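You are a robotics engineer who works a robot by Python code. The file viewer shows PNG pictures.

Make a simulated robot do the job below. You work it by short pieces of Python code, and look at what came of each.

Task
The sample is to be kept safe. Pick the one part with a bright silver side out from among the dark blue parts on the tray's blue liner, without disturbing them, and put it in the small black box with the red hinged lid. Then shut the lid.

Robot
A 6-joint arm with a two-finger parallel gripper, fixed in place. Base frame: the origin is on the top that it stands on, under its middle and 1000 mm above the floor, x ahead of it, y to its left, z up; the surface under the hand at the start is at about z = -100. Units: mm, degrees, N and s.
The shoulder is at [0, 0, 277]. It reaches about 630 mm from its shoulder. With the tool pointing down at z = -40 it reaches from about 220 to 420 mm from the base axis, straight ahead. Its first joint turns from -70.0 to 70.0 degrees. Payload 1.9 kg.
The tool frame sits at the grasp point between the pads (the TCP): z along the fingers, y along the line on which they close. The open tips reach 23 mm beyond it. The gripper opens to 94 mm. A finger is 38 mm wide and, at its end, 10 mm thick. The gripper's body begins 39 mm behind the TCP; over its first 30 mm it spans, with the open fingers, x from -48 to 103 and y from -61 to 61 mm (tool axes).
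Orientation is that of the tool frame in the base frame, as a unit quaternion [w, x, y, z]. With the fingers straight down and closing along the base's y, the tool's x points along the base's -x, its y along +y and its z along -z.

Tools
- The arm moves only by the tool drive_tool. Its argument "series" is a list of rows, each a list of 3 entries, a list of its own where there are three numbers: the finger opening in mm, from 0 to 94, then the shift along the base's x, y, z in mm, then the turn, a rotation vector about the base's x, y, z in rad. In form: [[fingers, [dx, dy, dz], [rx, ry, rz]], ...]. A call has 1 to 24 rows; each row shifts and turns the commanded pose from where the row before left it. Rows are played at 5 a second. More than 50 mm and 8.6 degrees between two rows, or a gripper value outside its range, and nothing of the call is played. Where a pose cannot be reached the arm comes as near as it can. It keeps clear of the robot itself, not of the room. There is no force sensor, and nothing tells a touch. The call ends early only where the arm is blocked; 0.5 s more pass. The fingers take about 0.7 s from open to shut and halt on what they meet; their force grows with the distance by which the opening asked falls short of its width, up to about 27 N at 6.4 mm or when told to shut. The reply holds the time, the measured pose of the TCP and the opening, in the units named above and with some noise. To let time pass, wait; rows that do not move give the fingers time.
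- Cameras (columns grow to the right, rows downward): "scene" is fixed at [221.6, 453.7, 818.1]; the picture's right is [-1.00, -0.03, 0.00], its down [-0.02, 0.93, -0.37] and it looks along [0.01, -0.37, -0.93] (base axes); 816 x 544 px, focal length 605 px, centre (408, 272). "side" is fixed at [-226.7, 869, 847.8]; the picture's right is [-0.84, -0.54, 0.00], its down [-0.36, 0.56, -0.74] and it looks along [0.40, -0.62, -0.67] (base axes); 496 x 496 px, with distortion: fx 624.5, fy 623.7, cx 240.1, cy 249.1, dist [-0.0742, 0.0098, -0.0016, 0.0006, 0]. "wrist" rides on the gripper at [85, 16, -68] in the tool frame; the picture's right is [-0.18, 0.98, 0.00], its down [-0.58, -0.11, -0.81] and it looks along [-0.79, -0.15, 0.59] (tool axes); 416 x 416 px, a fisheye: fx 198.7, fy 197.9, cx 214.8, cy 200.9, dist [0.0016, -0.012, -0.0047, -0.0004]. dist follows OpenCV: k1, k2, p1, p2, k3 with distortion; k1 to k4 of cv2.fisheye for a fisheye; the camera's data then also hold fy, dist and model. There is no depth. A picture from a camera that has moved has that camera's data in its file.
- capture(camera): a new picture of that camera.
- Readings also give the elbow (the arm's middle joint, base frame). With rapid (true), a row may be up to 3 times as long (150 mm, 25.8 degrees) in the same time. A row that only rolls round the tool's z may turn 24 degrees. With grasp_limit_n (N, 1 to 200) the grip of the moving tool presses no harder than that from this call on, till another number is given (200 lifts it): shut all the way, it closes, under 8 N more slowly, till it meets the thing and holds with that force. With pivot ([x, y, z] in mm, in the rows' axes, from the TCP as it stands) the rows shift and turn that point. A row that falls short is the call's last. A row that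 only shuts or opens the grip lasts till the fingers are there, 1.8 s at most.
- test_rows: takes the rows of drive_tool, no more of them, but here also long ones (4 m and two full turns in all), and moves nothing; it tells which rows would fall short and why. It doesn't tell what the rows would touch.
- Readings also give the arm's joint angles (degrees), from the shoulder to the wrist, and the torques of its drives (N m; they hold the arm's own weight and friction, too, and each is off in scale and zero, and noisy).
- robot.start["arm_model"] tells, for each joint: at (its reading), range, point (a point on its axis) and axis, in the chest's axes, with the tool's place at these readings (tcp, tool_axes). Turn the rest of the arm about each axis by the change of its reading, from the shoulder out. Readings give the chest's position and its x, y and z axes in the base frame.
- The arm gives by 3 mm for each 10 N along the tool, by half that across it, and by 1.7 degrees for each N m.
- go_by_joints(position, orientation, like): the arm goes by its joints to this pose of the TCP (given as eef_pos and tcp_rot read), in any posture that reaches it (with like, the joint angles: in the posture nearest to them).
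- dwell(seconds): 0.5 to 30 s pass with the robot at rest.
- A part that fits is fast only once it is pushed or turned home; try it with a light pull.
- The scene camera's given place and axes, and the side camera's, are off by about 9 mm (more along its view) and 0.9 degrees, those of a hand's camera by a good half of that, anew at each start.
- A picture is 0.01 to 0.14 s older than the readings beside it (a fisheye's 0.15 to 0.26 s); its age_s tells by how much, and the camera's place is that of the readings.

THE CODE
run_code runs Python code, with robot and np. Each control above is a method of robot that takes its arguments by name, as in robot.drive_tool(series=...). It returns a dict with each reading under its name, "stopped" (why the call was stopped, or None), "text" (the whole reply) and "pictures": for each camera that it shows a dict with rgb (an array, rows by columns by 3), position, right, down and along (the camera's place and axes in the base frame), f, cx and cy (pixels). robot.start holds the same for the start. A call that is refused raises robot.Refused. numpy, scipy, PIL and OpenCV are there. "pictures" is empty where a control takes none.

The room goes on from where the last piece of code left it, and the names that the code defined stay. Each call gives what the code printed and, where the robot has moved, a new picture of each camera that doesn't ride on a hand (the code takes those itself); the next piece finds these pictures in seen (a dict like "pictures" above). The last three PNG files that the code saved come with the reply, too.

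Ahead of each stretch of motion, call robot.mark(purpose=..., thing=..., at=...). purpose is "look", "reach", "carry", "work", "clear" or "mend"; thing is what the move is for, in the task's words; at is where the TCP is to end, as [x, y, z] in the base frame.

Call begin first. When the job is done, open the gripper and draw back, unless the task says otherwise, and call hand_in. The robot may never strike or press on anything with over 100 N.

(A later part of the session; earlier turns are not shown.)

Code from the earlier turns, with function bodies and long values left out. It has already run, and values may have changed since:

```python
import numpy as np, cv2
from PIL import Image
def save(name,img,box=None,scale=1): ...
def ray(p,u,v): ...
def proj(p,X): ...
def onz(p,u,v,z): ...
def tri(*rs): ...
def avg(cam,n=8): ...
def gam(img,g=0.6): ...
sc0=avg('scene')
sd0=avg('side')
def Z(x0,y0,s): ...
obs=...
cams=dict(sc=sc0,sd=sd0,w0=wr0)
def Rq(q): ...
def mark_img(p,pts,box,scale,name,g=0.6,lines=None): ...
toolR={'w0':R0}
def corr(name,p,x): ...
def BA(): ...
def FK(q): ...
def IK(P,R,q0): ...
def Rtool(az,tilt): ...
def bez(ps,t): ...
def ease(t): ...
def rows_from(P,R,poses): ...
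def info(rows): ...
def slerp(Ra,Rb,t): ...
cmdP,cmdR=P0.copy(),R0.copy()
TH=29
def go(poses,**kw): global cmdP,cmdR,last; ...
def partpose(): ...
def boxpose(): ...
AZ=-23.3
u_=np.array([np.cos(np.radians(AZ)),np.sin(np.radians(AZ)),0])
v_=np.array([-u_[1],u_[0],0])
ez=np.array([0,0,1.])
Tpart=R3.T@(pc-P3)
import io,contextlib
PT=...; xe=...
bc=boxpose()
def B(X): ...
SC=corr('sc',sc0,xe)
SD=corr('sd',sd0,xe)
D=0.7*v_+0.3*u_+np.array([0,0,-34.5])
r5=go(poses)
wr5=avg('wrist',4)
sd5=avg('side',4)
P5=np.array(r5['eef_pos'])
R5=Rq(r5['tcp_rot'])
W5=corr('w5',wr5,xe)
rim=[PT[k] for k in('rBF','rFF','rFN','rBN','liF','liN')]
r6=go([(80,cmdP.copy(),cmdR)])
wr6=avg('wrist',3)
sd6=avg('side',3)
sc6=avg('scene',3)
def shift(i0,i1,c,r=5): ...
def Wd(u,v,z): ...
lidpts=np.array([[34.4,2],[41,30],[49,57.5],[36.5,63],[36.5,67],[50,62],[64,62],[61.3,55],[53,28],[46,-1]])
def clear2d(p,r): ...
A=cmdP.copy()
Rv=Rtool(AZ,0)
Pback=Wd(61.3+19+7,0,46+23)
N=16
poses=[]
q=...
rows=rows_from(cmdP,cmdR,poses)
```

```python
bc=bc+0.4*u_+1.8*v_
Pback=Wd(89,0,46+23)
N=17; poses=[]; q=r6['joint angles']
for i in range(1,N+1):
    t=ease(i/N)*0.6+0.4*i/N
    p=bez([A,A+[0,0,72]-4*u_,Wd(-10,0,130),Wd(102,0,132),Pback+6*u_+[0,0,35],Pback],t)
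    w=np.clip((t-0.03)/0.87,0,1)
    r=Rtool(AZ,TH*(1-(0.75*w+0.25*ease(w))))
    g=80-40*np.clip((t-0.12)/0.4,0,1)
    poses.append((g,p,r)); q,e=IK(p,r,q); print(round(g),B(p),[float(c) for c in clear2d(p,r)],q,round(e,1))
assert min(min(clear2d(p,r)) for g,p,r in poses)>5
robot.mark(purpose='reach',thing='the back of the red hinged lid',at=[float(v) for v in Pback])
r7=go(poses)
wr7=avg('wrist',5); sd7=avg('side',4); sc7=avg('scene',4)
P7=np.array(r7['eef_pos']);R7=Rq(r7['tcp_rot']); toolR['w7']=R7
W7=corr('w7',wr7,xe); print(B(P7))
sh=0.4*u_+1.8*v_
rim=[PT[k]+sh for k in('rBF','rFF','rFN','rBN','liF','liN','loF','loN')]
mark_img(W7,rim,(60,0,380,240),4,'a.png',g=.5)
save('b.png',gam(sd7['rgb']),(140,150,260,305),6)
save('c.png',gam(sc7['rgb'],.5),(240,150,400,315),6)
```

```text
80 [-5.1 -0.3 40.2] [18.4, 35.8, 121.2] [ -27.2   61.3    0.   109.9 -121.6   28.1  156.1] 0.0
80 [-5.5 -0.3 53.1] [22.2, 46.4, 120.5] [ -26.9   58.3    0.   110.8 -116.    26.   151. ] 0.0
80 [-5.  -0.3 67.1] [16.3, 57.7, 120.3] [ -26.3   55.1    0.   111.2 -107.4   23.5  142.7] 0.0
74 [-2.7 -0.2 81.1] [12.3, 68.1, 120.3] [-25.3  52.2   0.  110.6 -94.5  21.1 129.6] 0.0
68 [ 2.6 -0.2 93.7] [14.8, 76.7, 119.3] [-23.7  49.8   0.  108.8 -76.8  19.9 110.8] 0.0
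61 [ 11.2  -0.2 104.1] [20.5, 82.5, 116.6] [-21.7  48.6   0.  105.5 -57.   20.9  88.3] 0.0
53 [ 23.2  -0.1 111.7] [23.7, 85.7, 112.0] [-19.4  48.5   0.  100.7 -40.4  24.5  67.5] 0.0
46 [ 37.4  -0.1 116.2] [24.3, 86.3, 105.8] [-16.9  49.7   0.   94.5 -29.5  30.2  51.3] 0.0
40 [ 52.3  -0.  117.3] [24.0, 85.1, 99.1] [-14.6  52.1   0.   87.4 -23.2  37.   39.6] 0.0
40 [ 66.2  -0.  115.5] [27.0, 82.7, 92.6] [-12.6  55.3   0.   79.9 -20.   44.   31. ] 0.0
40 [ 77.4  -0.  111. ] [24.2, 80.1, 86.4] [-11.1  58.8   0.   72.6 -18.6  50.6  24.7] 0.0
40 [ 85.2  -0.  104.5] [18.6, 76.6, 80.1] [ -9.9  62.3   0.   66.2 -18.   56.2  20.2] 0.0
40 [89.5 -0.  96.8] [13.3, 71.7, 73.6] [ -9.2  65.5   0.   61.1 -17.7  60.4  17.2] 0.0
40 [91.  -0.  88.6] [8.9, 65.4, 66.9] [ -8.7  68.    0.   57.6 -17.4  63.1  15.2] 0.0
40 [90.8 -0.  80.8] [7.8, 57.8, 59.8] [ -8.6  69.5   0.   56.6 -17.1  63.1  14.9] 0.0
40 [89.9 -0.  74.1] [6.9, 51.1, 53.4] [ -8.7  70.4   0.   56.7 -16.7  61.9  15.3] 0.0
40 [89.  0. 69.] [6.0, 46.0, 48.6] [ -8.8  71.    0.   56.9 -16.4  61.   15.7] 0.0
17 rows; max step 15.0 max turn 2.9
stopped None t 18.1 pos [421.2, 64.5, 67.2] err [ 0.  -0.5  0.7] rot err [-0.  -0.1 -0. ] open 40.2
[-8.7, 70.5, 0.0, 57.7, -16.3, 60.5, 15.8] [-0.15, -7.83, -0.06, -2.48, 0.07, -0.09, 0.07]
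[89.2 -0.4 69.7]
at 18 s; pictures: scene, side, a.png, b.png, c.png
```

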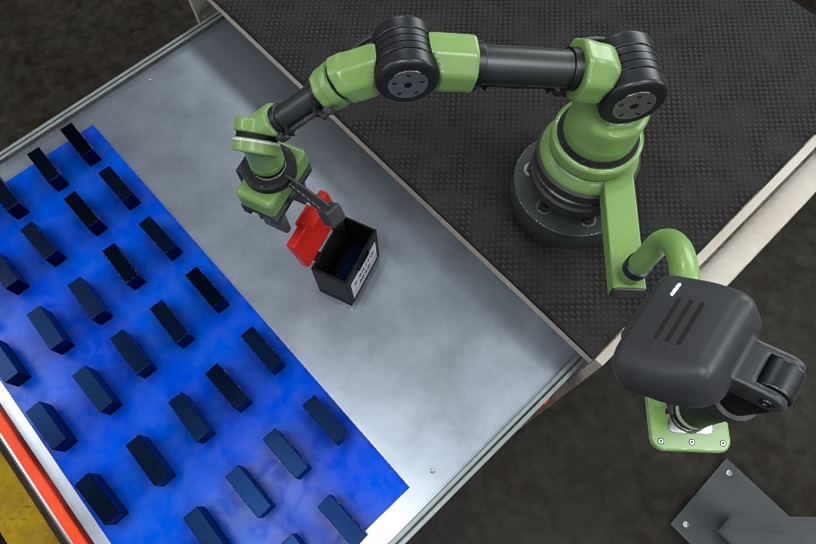

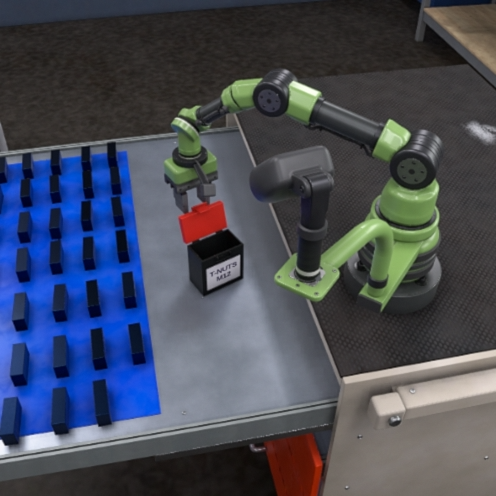

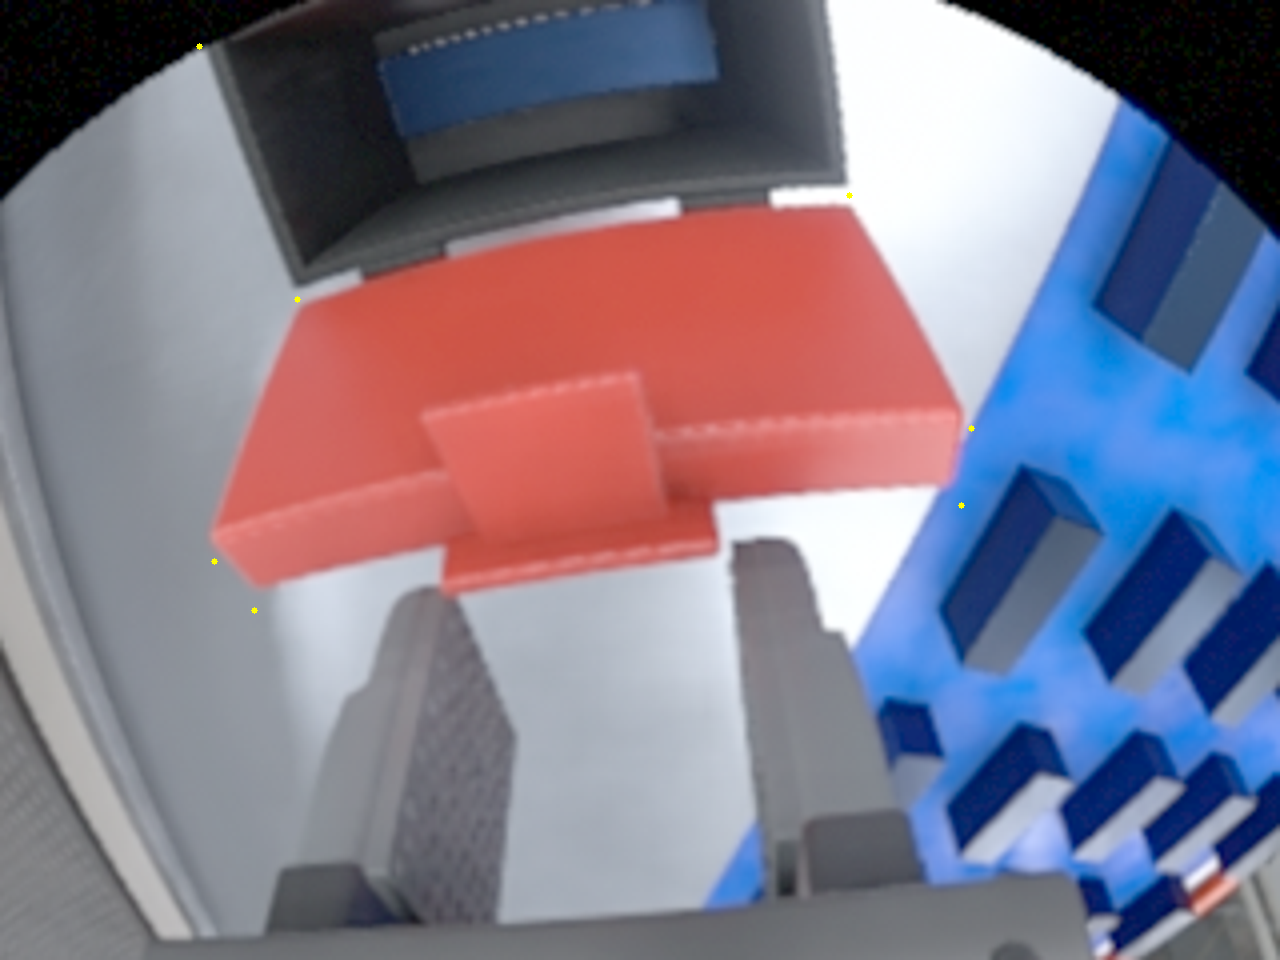

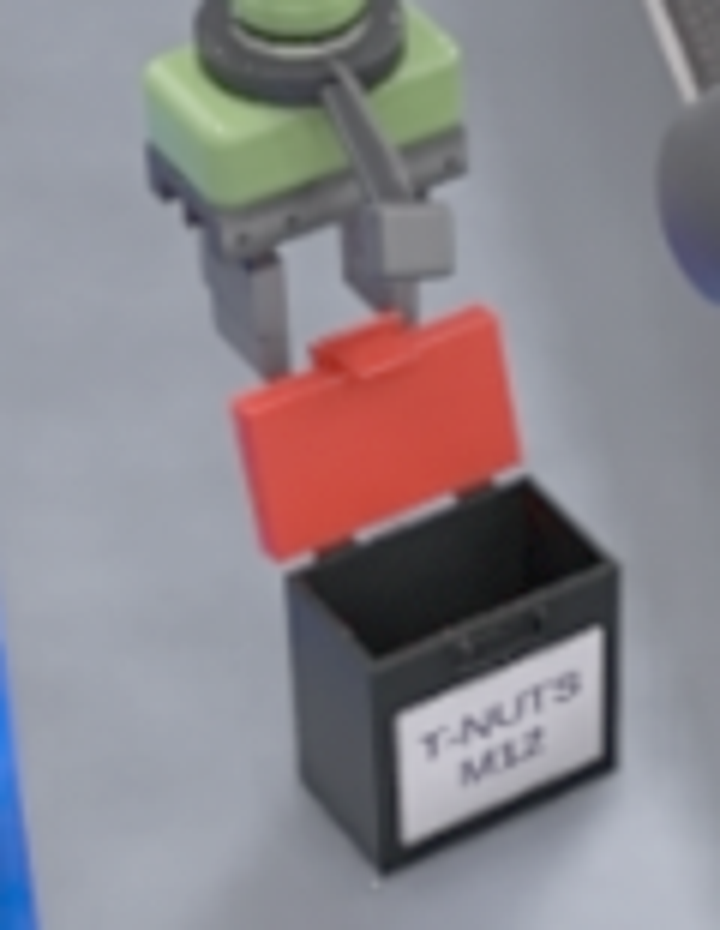

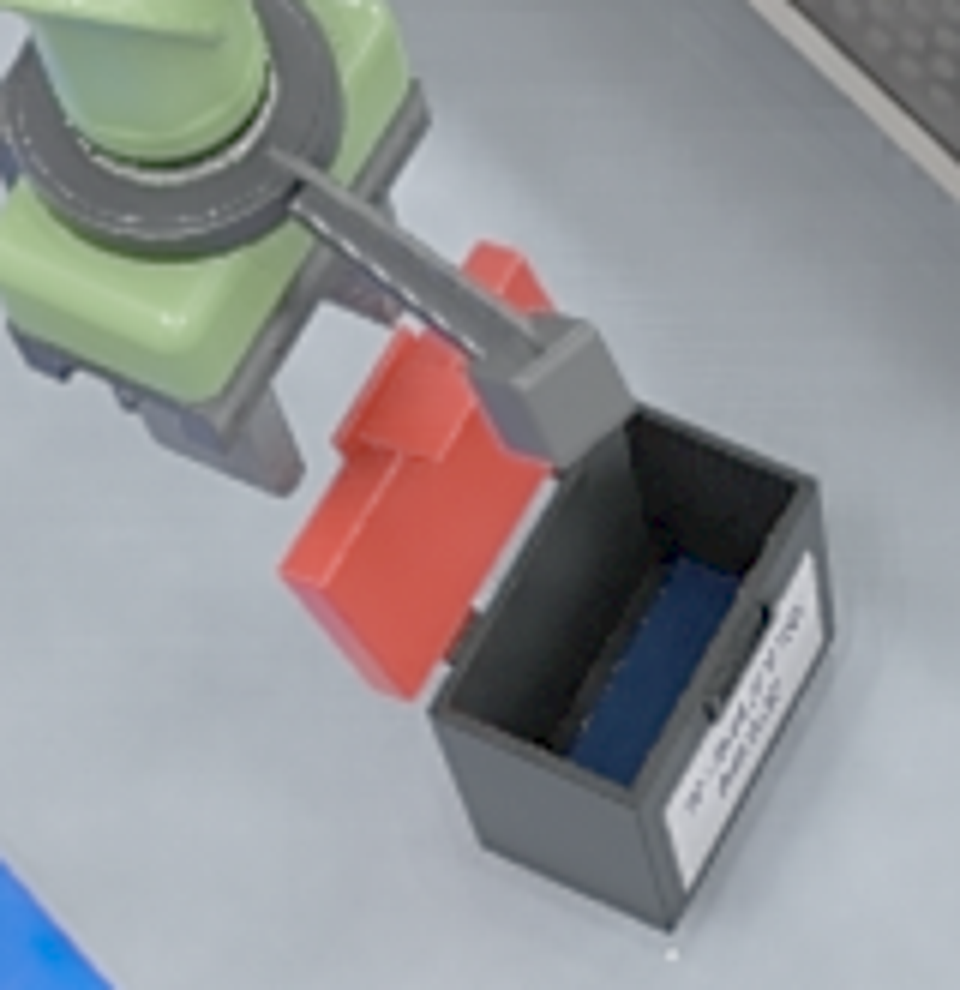

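```python
# add w5 (before the shift) and w7 (after it: move the camera back by the box's shift)
cams['w5']=wr5; zw=Z(60,20,4)
for k,uv in dict(rFF=(222,477),rFN=(948,360)).items(): obs[k]['w5']=zw(*uv)
w7s=dict(wr7); w7s['position']=np.array(wr7['position'])-sh; cams['w7']=w7s; zw=Z(60,0,4)
for k,uv in dict(rBF=(297,287),rBN=(848,183),liF=(213,537),liN=(964,410),loF=(255,588),loN=(953,485),lbF=(300,308),lbN=(851,207)).items(): obs[k]['w7']=zw(*uv)
with contextlib.redirect_stdout(io.StringIO()) as f_: xe,PT=BA()
print(f_.getvalue()[:620])
bc=boxpose()+sh
for k in('liF','liN','loF','loN','lbF','lbN'): print(k,B(PT[k]+sh))
print('tcp',B(P7))
SC=corr('sc',sc7,xe); SD=corr('sd',sd7,xe); W7=corr('w7',wr7,xe)
h=20.1
tips=[P7+R7@[x,y,23] for x in(-19,19) for y in(-h-10,-h,h,h+10)]
rim=[PT[k]+sh for k in('rBF','rFF','rFN','rBN','liF','liN','loF','loN')]
mark_img(W7,rim+tips,(60,0,380,240),4,'a.png',g=.5)
mark_img(SC,rim+tips,(240,170,390,315),7,'b.png')
mark_img(SD,rim+tips,(150,160,260,300),7,'c.png')
```

```text
cost 56.390547339988515 249
[10.39, 3.69, 11.04, 0.18, 0.27, 0.66, 5.85, -4.52, -0.93, 0.19, 0.45, 0.42, 0.26, 1.41, -5.52, 0.34, 0.37, -0.34]
rBF [343.7  43.9  -1.1] [0.6 0.7 0.9]
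rFF [290.9  66.1  -1.3] [0.6 0.7 0.6]
rFN [329.4 155.9  -1.2] [0.7 0.6 0.6]
rBN [382.3 132.9  -1.2] [0.6 0.6 0.6]
bBN [382.5 133.  -99.9] [0.8 0.7 1.2]
bFN [ 329.4  155.8 -100. ] [0.8 0.7 1.2]
bFF [ 290.5   66.5 -100.6] [0.7 0.8 1.2]
liF [361.1  36.6  56.5] [0.5 0.7 0.7]
loF [371.9  30.9  52.6] [0.6 0.8 0.9]
liN [399.4 125.6  55.4] [0.7 0.6 0.9]
loN [411.1 120.9  52.6] [0.7 0.6 0.9]
lbF [347.3  42.    0.6] [0.6 0.7 1. ]
lbN [386.  131.
[336.6  99.7  -1.2] 97.39279000537258 57.416350344513006 66.67748704635663 -23.12401988543081
liF [ 47.5 -48.2  57.7]
liN [47.5 48.6 56.6]
loF [ 59.7 -49.3  53.9]
loN [60.1 49.  53.8]
lbF [ 32.7 -48.7   1.8]
lbN [33.  48.5  1.7]
tcp [91.3 -0.6 68.4]
at 18 s; pictures: a.png, b.png, c.png
```

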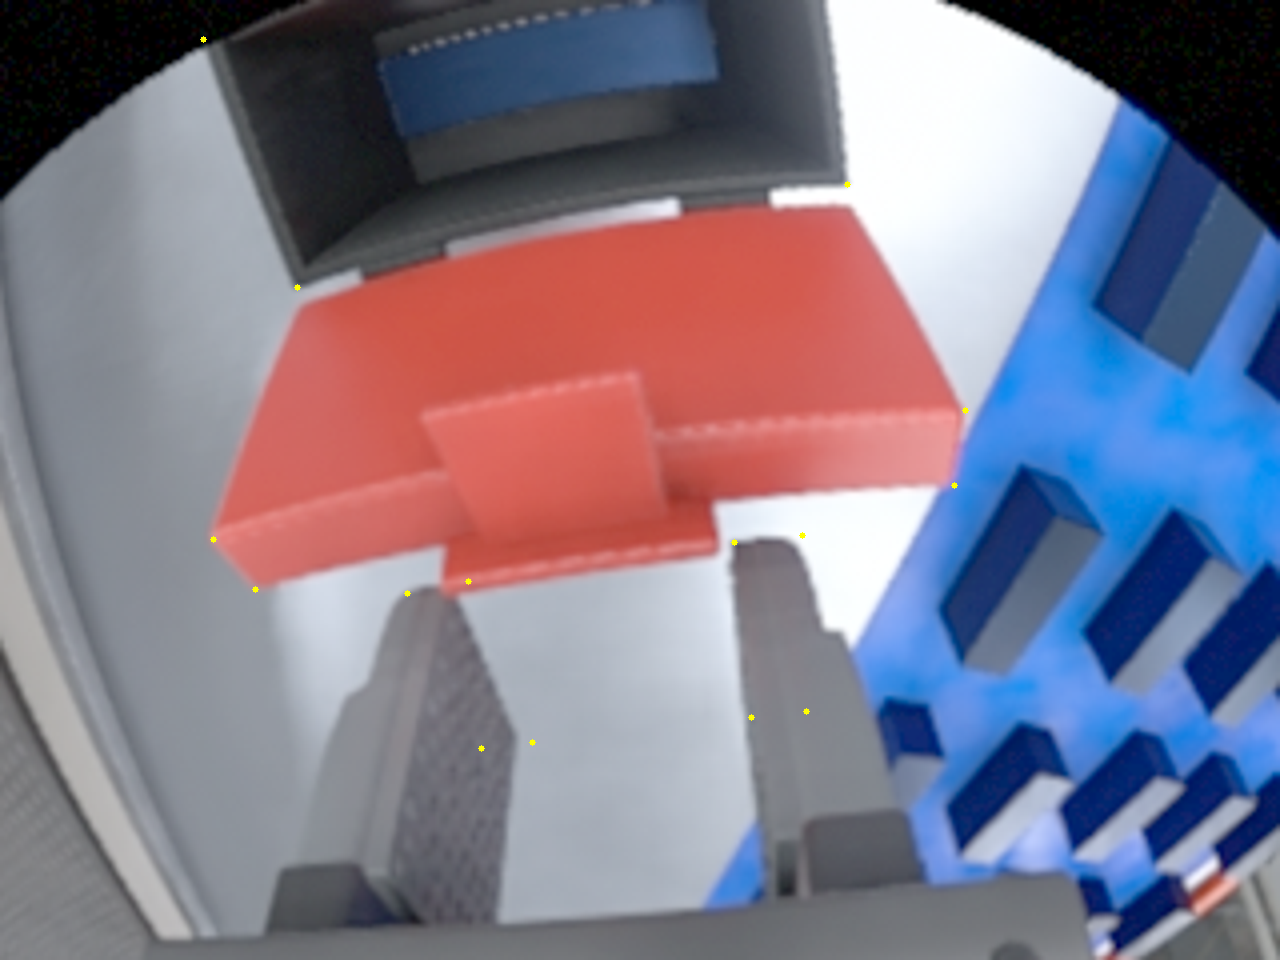

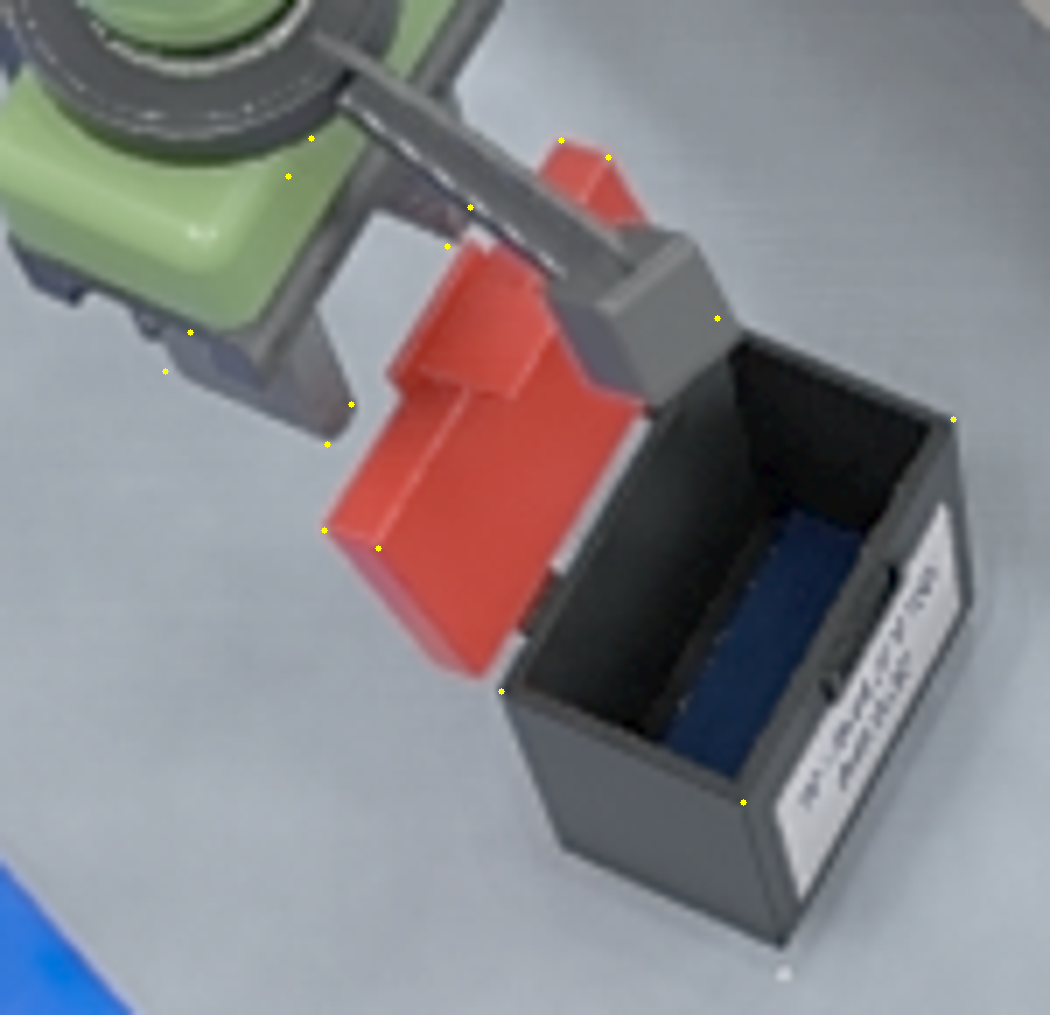

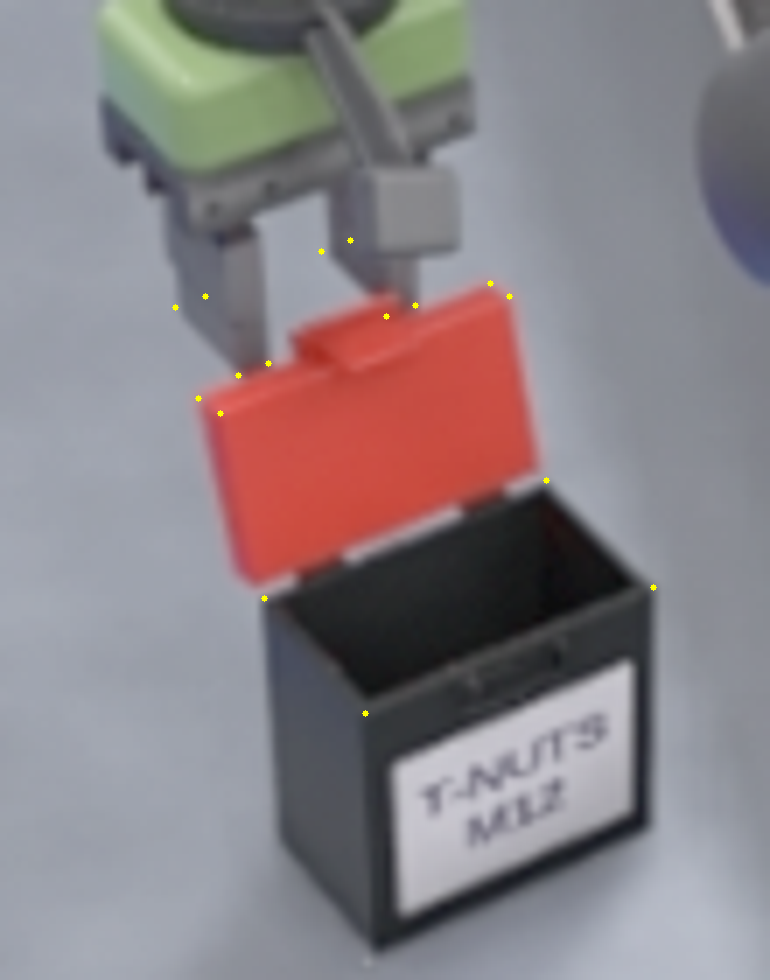

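```python
def edge(al,s_=50,t_=12.5):
    a=np.radians(al); return 32-s_*np.cos(a)+t_*np.sin(a), s_*np.sin(a)+t_*np.cos(a)
def tcp_at(al,s_=50,t_=12.5,dz=0):
    u,z=edge(al,s_,t_); return Wd(u+19,0,z+23+dz-0.7)
poses=[(40,Wd(86,0,67.7),Rv),(40,Wd(79.5,0,67.7),Rv)]+[(40,tcp_at(al),Rv) for al in(101,93,84,75,67,62,60)]
for g,p,r in poses: print(B(p))
robot.mark(purpose='work',thing='the red hinged lid, swung shut',at=[float(v) for v in tcp_at(0)])
r8=go(poses)
wr8=avg('wrist',3); sd8=avg('side',3); sc8=avg('scene',3)
P8=np.array(r8['eef_pos']);R8=Rq(r8['tcp_rot']); toolR['w8']=R8
W8=corr('w8',wr8,xe); print(B(P8))
def lidlines(al):
    c=[Wd(*(lambda e:(e[0],v,e[1]))(edge(al,s_,12.5))) for s_,v in[(3,-49),(60.5,-49),(60.5,49),(3,49)]]
    return [(c[i],c[(i+1)%4]) for i in range(4)]
rim=[PT[k]+sh for k in('rBF','rFF','rFN','rBN','bBN','bFN','bFF')]
mark_img(W8,rim,(60,0,380,240),3,'a.png',lines=lidlines(60))
mark_img(corr('sc',sc8,xe),rim,(260,170,410,315),6,'b.png',lines=lidlines(60))
mark_img(corr('sd',sd8,xe),rim,(160,160,270,300),6,'c.png',lines=lidlines(60))
```

```text
[86.   0.  67.7]
[79.5  0.  67.7]
[72.8  0.  69. ]
[66.1  0.  71.6]
[58.2  0.  73.3]
[50.1 -0.  73.8]
[43.   0.  73.2]
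[38.6  0.  72.3]
[36.8 -0.  71.9]
9 rows; max step 8.1 max turn 0.0
stopped None t 20.2 pos [372.0, 85.9, 71.5] err [ 0.5 -0.7  0.9] rot err [ 0.1 -0.1 -0. ] open 40.2
[-13.0, 60.5, 0.0, 81.5, -11.5, 44.0, 25.0] [0.09, -7.79, -0.03, -1.77, 0.07, -0.11, 0.05]
[37.6 -0.4 72.7]
at 20 s; pictures: scene, side, a.png, b.png, c.png
```

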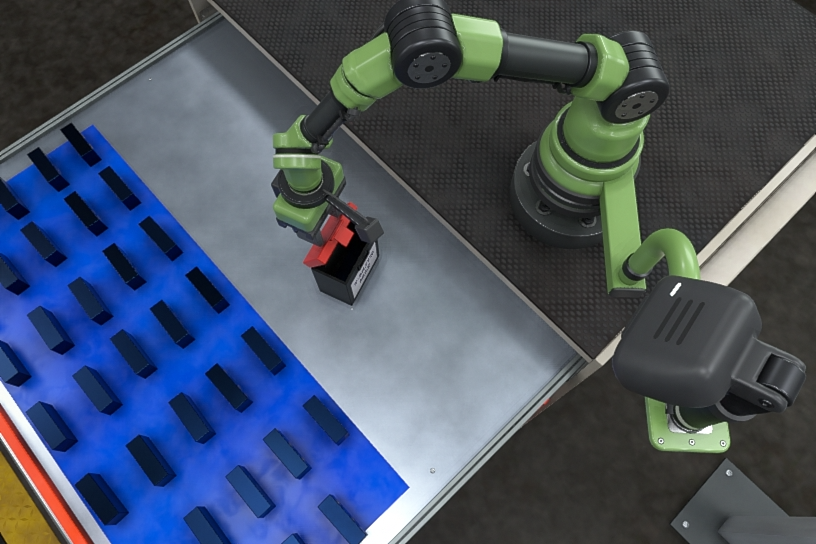

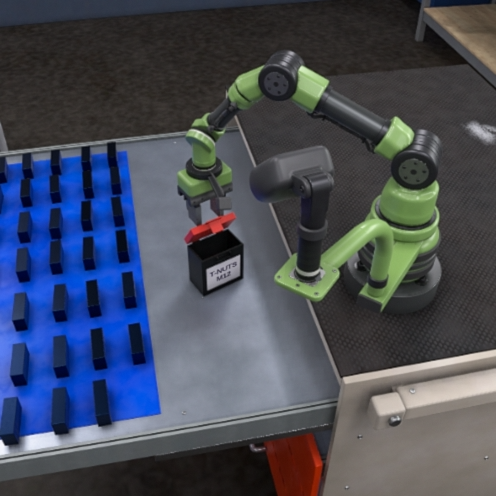

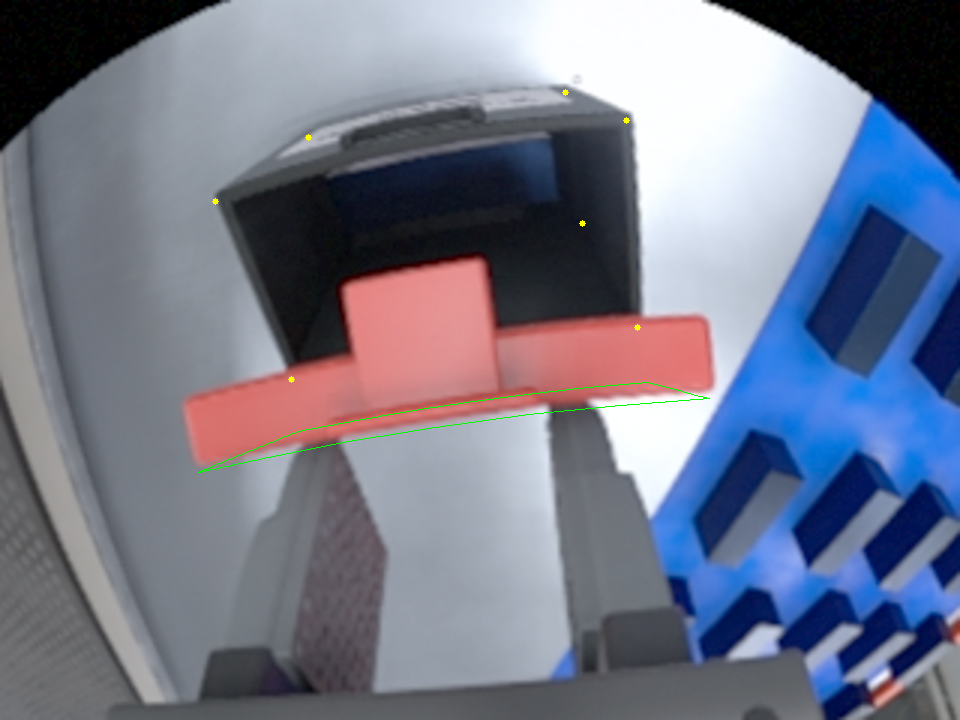

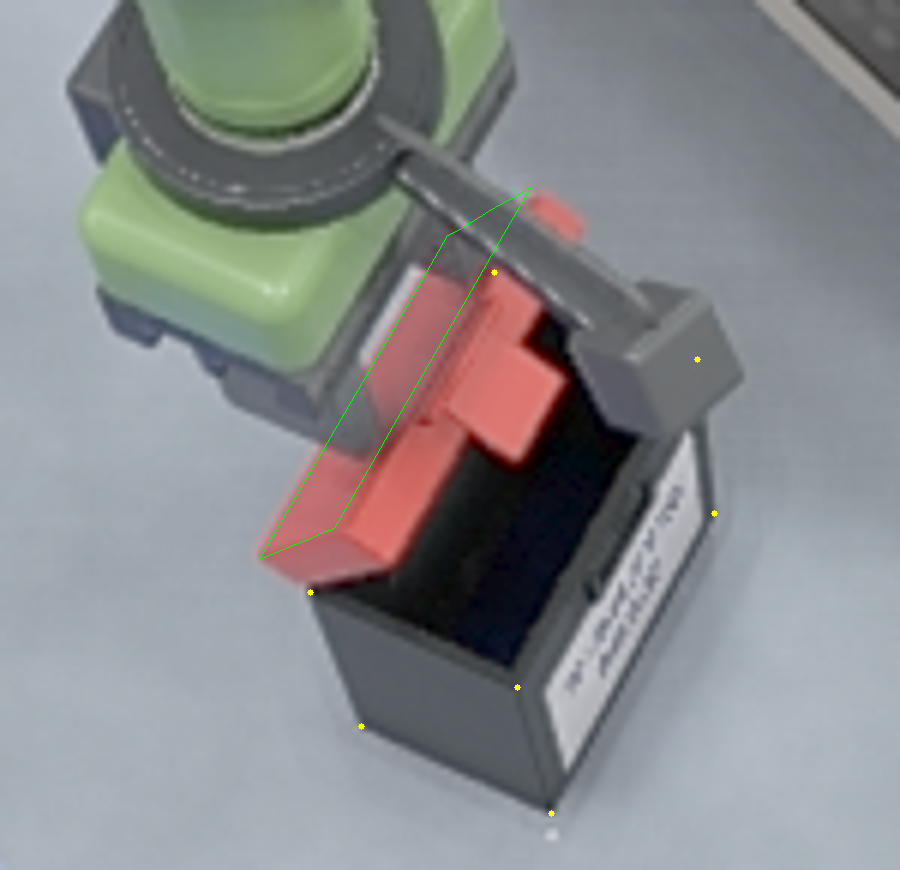

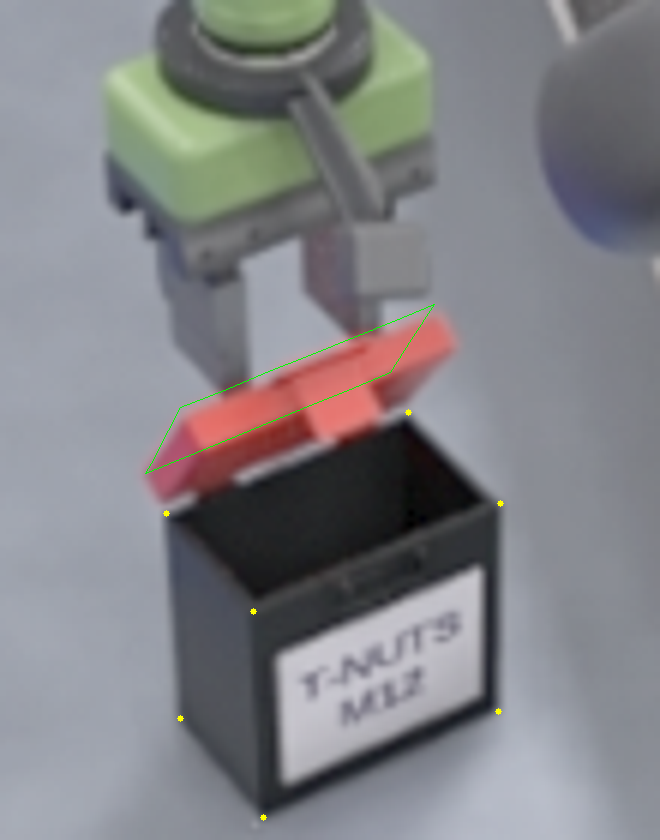

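```python
poses=[(40,tcp_at(al,s_),Rv) for al,s_ in[(56,50),(48,50.3),(39,50.6),(30,51),(22,51.3),(15,51.6),(9,52),(4.5,52),(1.5,52),(0,52)]]
poses+=[(40,tcp_at(0,52,dz=-1.7),Rv),(40,tcp_at(0,52,dz=-3.2),Rv)]
for g,p,r in poses: print(B(p))
robot.mark(purpose='work',thing='the red hinged lid, swung shut and pressed home',at=[float(v) for v in tcp_at(0,52)])
r9=go(poses)
wr9=avg('wrist',5); sd9=avg('side',5); sc9=avg('scene',5)
P9=np.array(r9['eef_pos']);R9=Rq(r9['tcp_rot']); toolR['w9']=R9
W9=corr('w9',wr9,xe); print(B(P9))
mark_img(W9,rim,(60,0,380,240),4,'a.png',lines=lidlines(0))
mark_img(corr('sc',sc9,xe),rim,(280,190,410,315),7,'b.png',lines=lidlines(0))
mark_img(corr('sd',sd9,xe),[],(170,190,270,300),9,'c.png')
```

```text
[33.4 -0.  70.7]
[26.6  0.  68. ]
[19.5 -0.  63.9]
[13.1  0.  58.6]
[ 8.1  0.  53.1]
[ 4.4  0.  47.7]
[ 1.6 -0.  42.8]
[ 0.1  0.  38.8]
[-0.7 -0.  36.2]
[-1.   0.  34.8]
[-1.   0.  33.1]
[-1.   0.  31.6]
12 rows; max step 8.3 max turn 0.0
stopped None t 22.7 pos [337.4, 99.5, 37.4] err [ 0.7 -2.1  7. ] rot err [-0.  -0.2 -0. ] open 40.2
[-16.6, 62.4, 0.0, 91.3, -7.9, 30.3, 32.4] [-0.54, -1.62, -0.08, 0.03, 0.18, -0.12, 0.04]
[ 0.4 -1.6 38.6]
at 23 s; pictures: scene, side, a.png, b.png, c.png
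```

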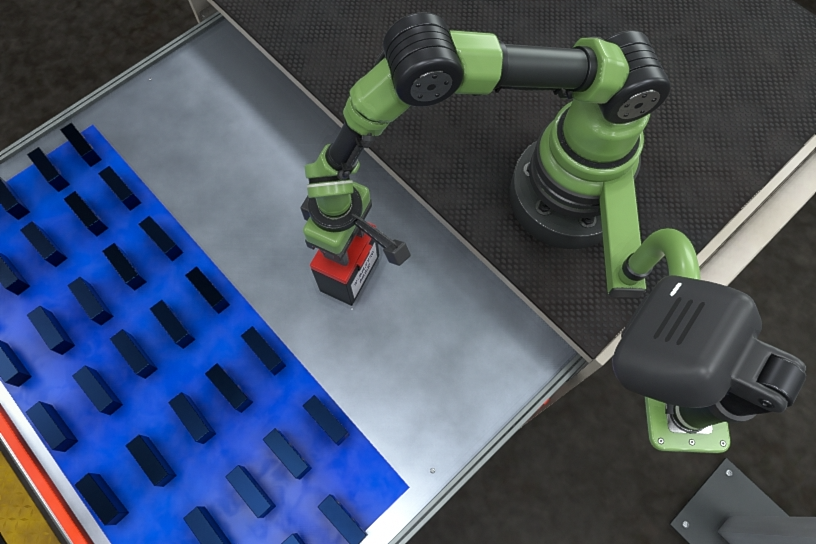

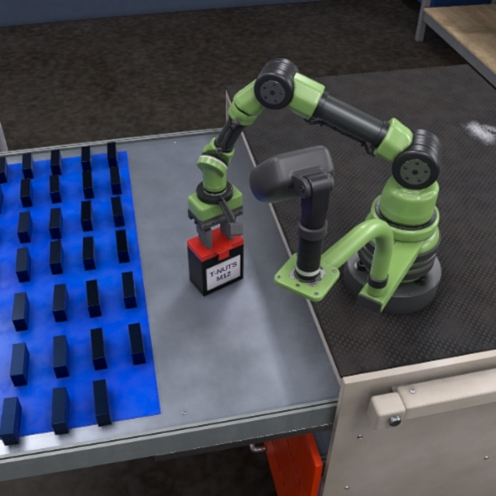

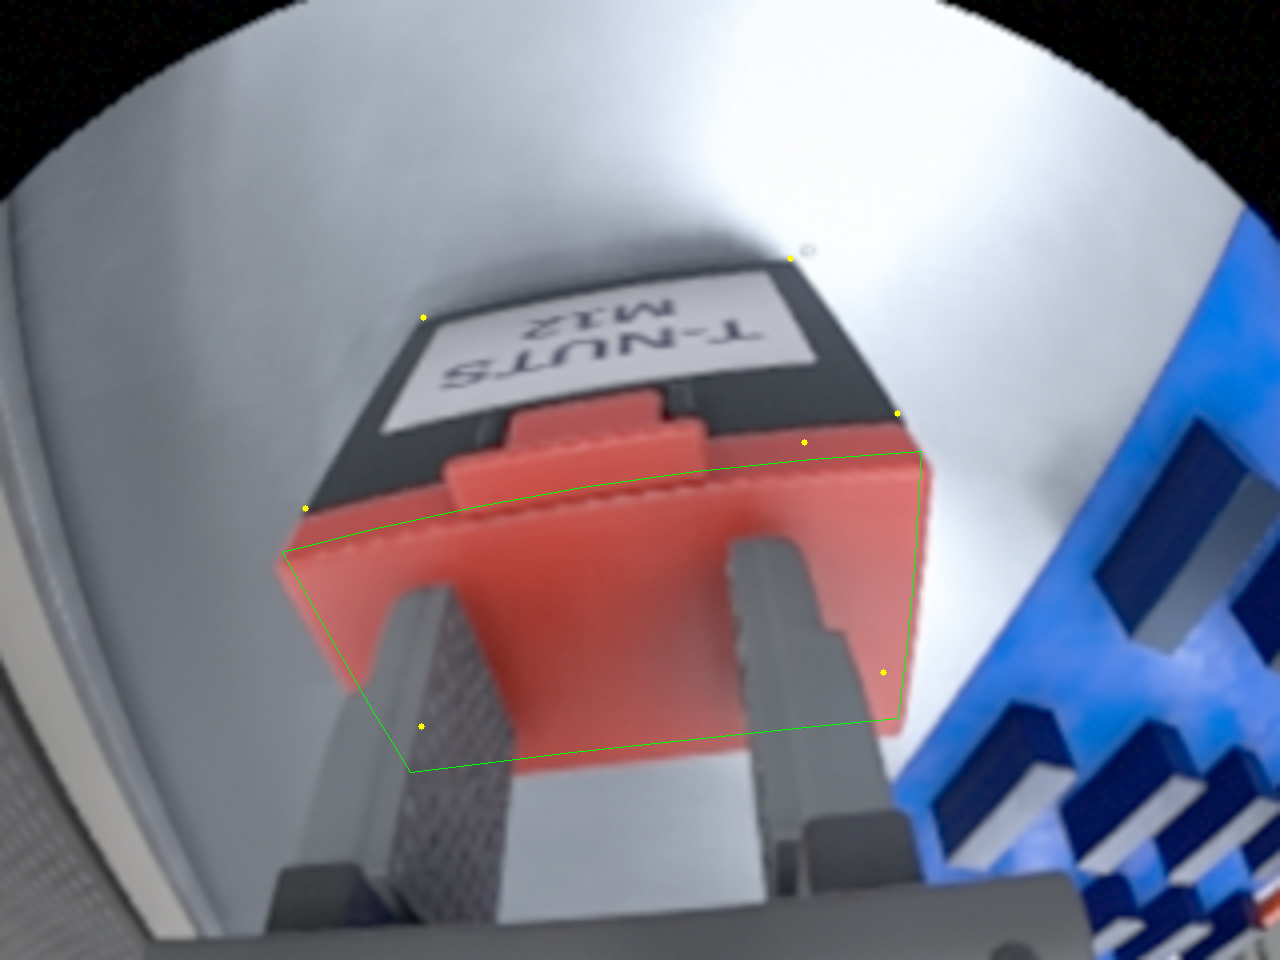

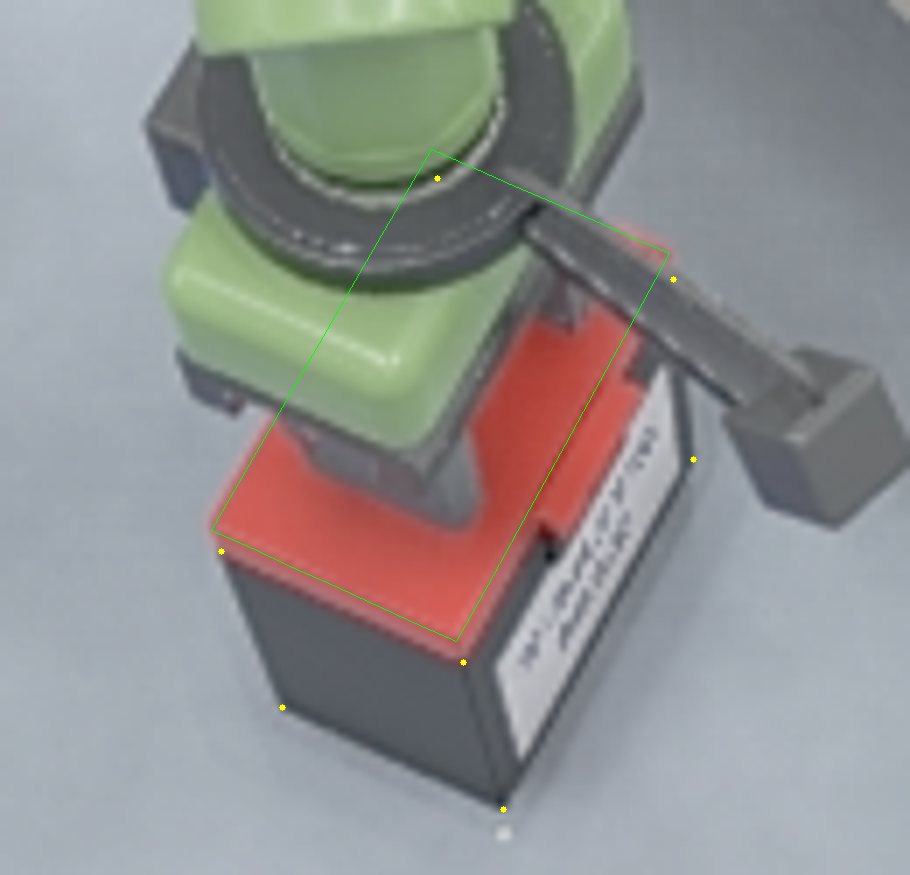

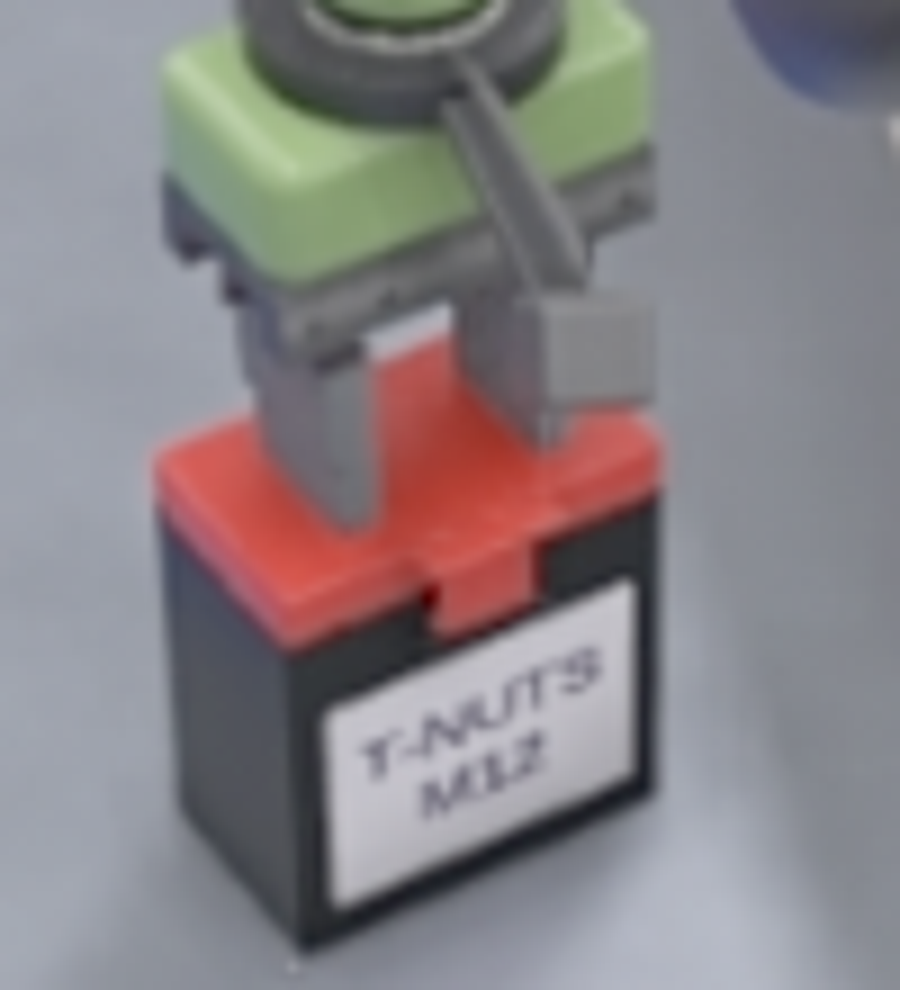

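```python
SC=corr('sc',sc9,xe); SD=corr('sd',sd9,xe)
zw=Z(60,0,4); zd=Z(170,190,9); zs=Z(280,190,7)
for k,(w,d,c) in dict(BN=((901,735),(153,465),(211,525)),FN=((933,466),(285,607),(455,637)),FF=((277,568),(663,442),None)).items():
    rs=[ray(W9,*zw(*w)),ray(SD,*zd(*d))]+([ray(SC,*zs(*c))] if c else [])
    X,e=tri(*rs); print(k,B(X),e)
    o,dd=ray(W9,*zw(*w)); vv=48.7 if k[1]=='N' else -48.7
    tt=(vv-(o-bc)@v_)/(dd@v_); print('  wrist on side plane',B(o+tt*dd))
sd9=avg('side',16); wr9=avg('wrist',12)
save('a.png',gam(sd9['rgb'],.7),(182,228,250,272),20)
save('b.png',gam(wr9['rgb'],.6),(120,80,300,150),8)
# thickness of the red band down the near end face and the front face, in the side picture
im=sd9['rgb'].astype(float); red=im[...,0]-0.5*(im[...,1]+im[...,2])
from scipy.ndimage import map_coordinates
def prof(u,v):
    zz=np.arange(-12,12,0.25); px=np.array([proj(SD,Wd(u,v,z)) for z in zz])
    r=map_coordinates(red,[px[:,1],px[:,0]],order=1); lo,hi=r[:12].mean(),r[-16:].mean()
    return round(float(zz[np.argmax(r>(lo+hi)/2)]),2)
print('lid lower edge z along near end',[(u,prof(u,48.7)) for u in(24,18,12,6,0,-6,-12,-18,-24)])
print('lid lower edge z along front',[(v,prof(-28.7,v)) for v in(44,38,32,26,-26,-32,-38,-44)])
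```

```text
BN [29.  49.2 13.9] [2.3, 2.5, 0.7]
  wrist on side plane [29.3 48.7 16.6]
FN [-28.3  49.5  13.9] [1.5, 1.6, 0.8]
  wrist on side plane [-29.8  48.7  19. ]
FF [-22.7 -54.3   6.8] [0.9, 0.9]
  wrist on side plane [-28.1 -48.7  16.5]
lid lower edge z along near end [(24, 0.0), (18, 0.0), (12, 0.0), (6, 0.0), (0, 0.5), (-6, 0.25), (-12, 0.0), (-18, 0.25), (-24, -0.25)]
lid lower edge z along front [(44, 0.25), (38, 0.0), (32, 0.25), (26, 0.0), (-26, -0.25), (-32, -0.5), (-38, -0.75), (-44, -0.75)]
at 23 s; pictures: a.png, b.png
```

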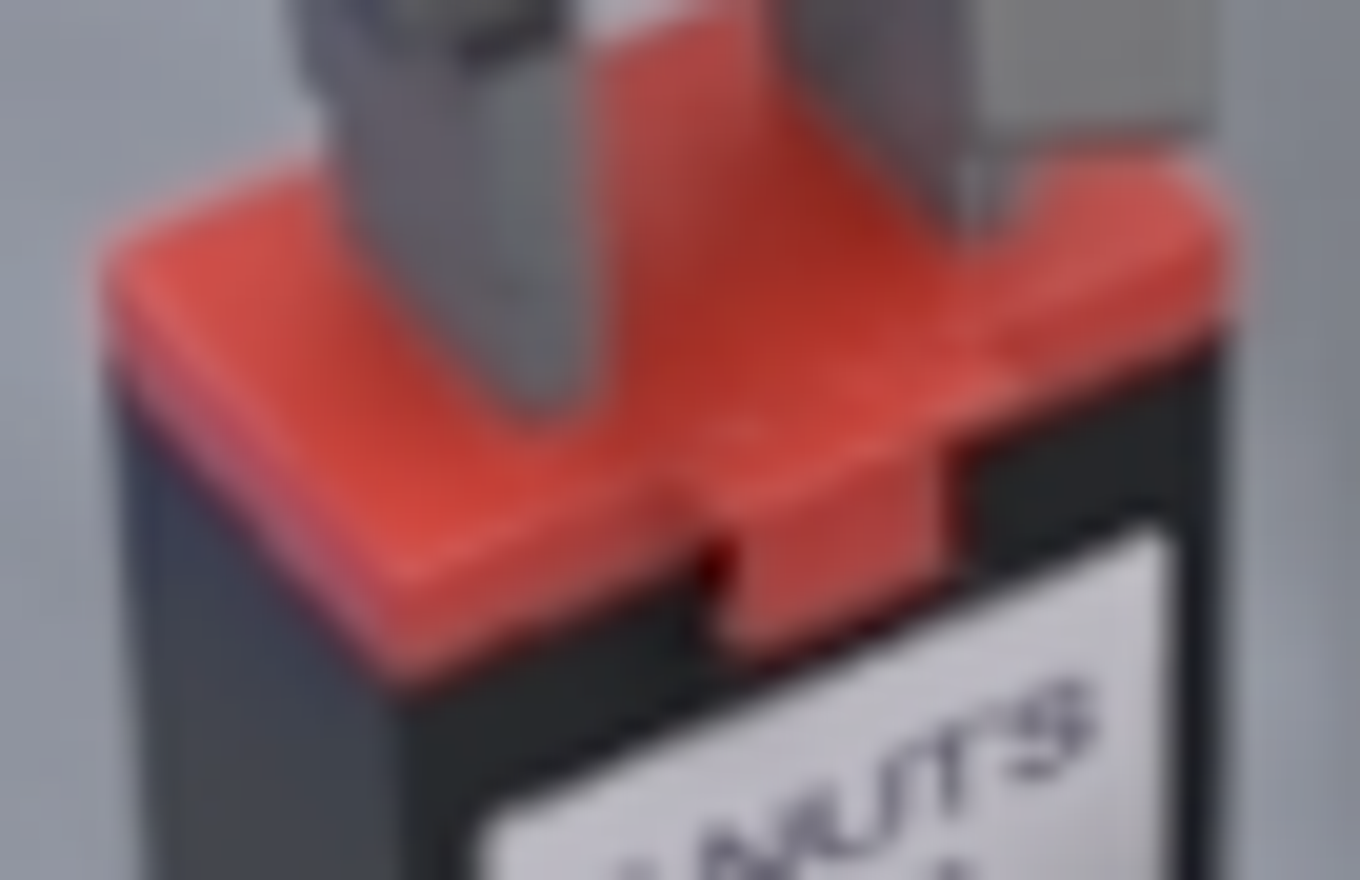

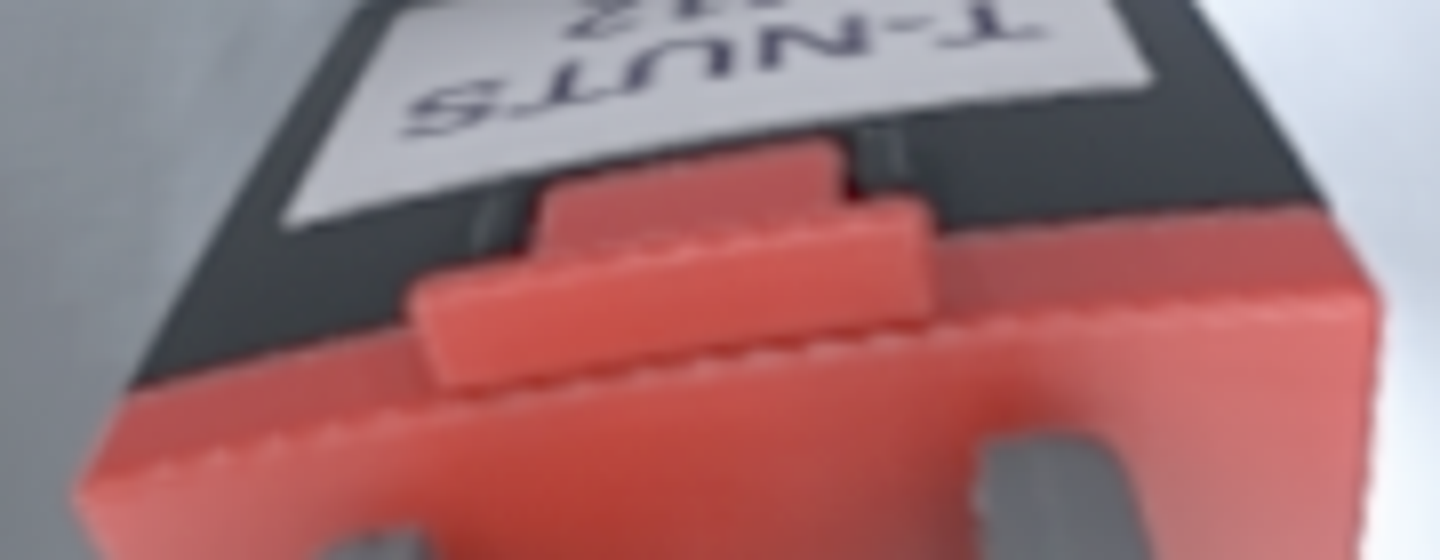

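```python
A=cmdP.copy(); E=A+np.array([0,0,115.])
N=7
poses=[(40+54*np.clip((i-2)/4,0,1),A+(E-A)*ease(i/N),Rv) for i in range(1,N+1)]
robot.mark(purpose='clear',thing='the red hinged lid',at=[float(v) for v in E])
r10=go(poses)
sd10=avg('side',16); sc10=avg('scene',8); wr10=avg('wrist',5)
im=sd10['rgb'].astype(float); red=im[...,0]-0.5*(im[...,1]+im[...,2])
print('near end',[(u,prof(u,48.7)) for u in(24,18,12,6,0,-6,-12,-18,-24)])
print('front',[(v,prof(-28.7,v)) for v in(44,38,32,26,-26,-32,-38,-44)])
for k in('bBN','bFN'):
    d1,s1=shift(sc0['rgb'],sc10['rgb'],obs[k]['sc'],4); print(k,d1,round(s1,2))
save('a.png',gam(sd10['rgb'],.7),(170,200,270,300),9)
d=np.abs(sc10['rgb'].astype(int)-sc0['rgb'].astype(int)).max(2)
Image.fromarray(np.clip(d*4,0,255).astype(np.uint8)).save('b.png')
save('c.png',gam(wr10['rgb'],.7),(60,0,380,240),3)
```

```text
7 rows; max step 24.5 max turn 0.0
stopped None t 24.5 pos [336.5, 101.5, 145.9] err [-0.2 -0.1  0.5] rot err [ 0.1 -0.2 -0.1] open 94.1
[-16.7, 43.9, 0.0, 93.8, -12.9, 49.0, 27.4] [0.13, -6.59, -0.02, -2.45, -0.11, 0.05, -0.02]
near end [(24, 0.75), (18, 0.75), (12, 0.5), (6, 0.75), (0, 1.25), (-6, 1.25), (-12, 0.75), (-18, 0.5), (-24, 0.0)]
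front [(44, 0.5), (38, 0.25), (32, 0.25), (26, 0.25), (-26, 0.0), (-32, 0.0), (-38, -0.25), (-44, -0.25)]
bBN [-0.9  0.9] 1.0
bFN [-0.8  1. ] 0.98
at 24 s; pictures: scene, side, a.png, b.png, c.png
```

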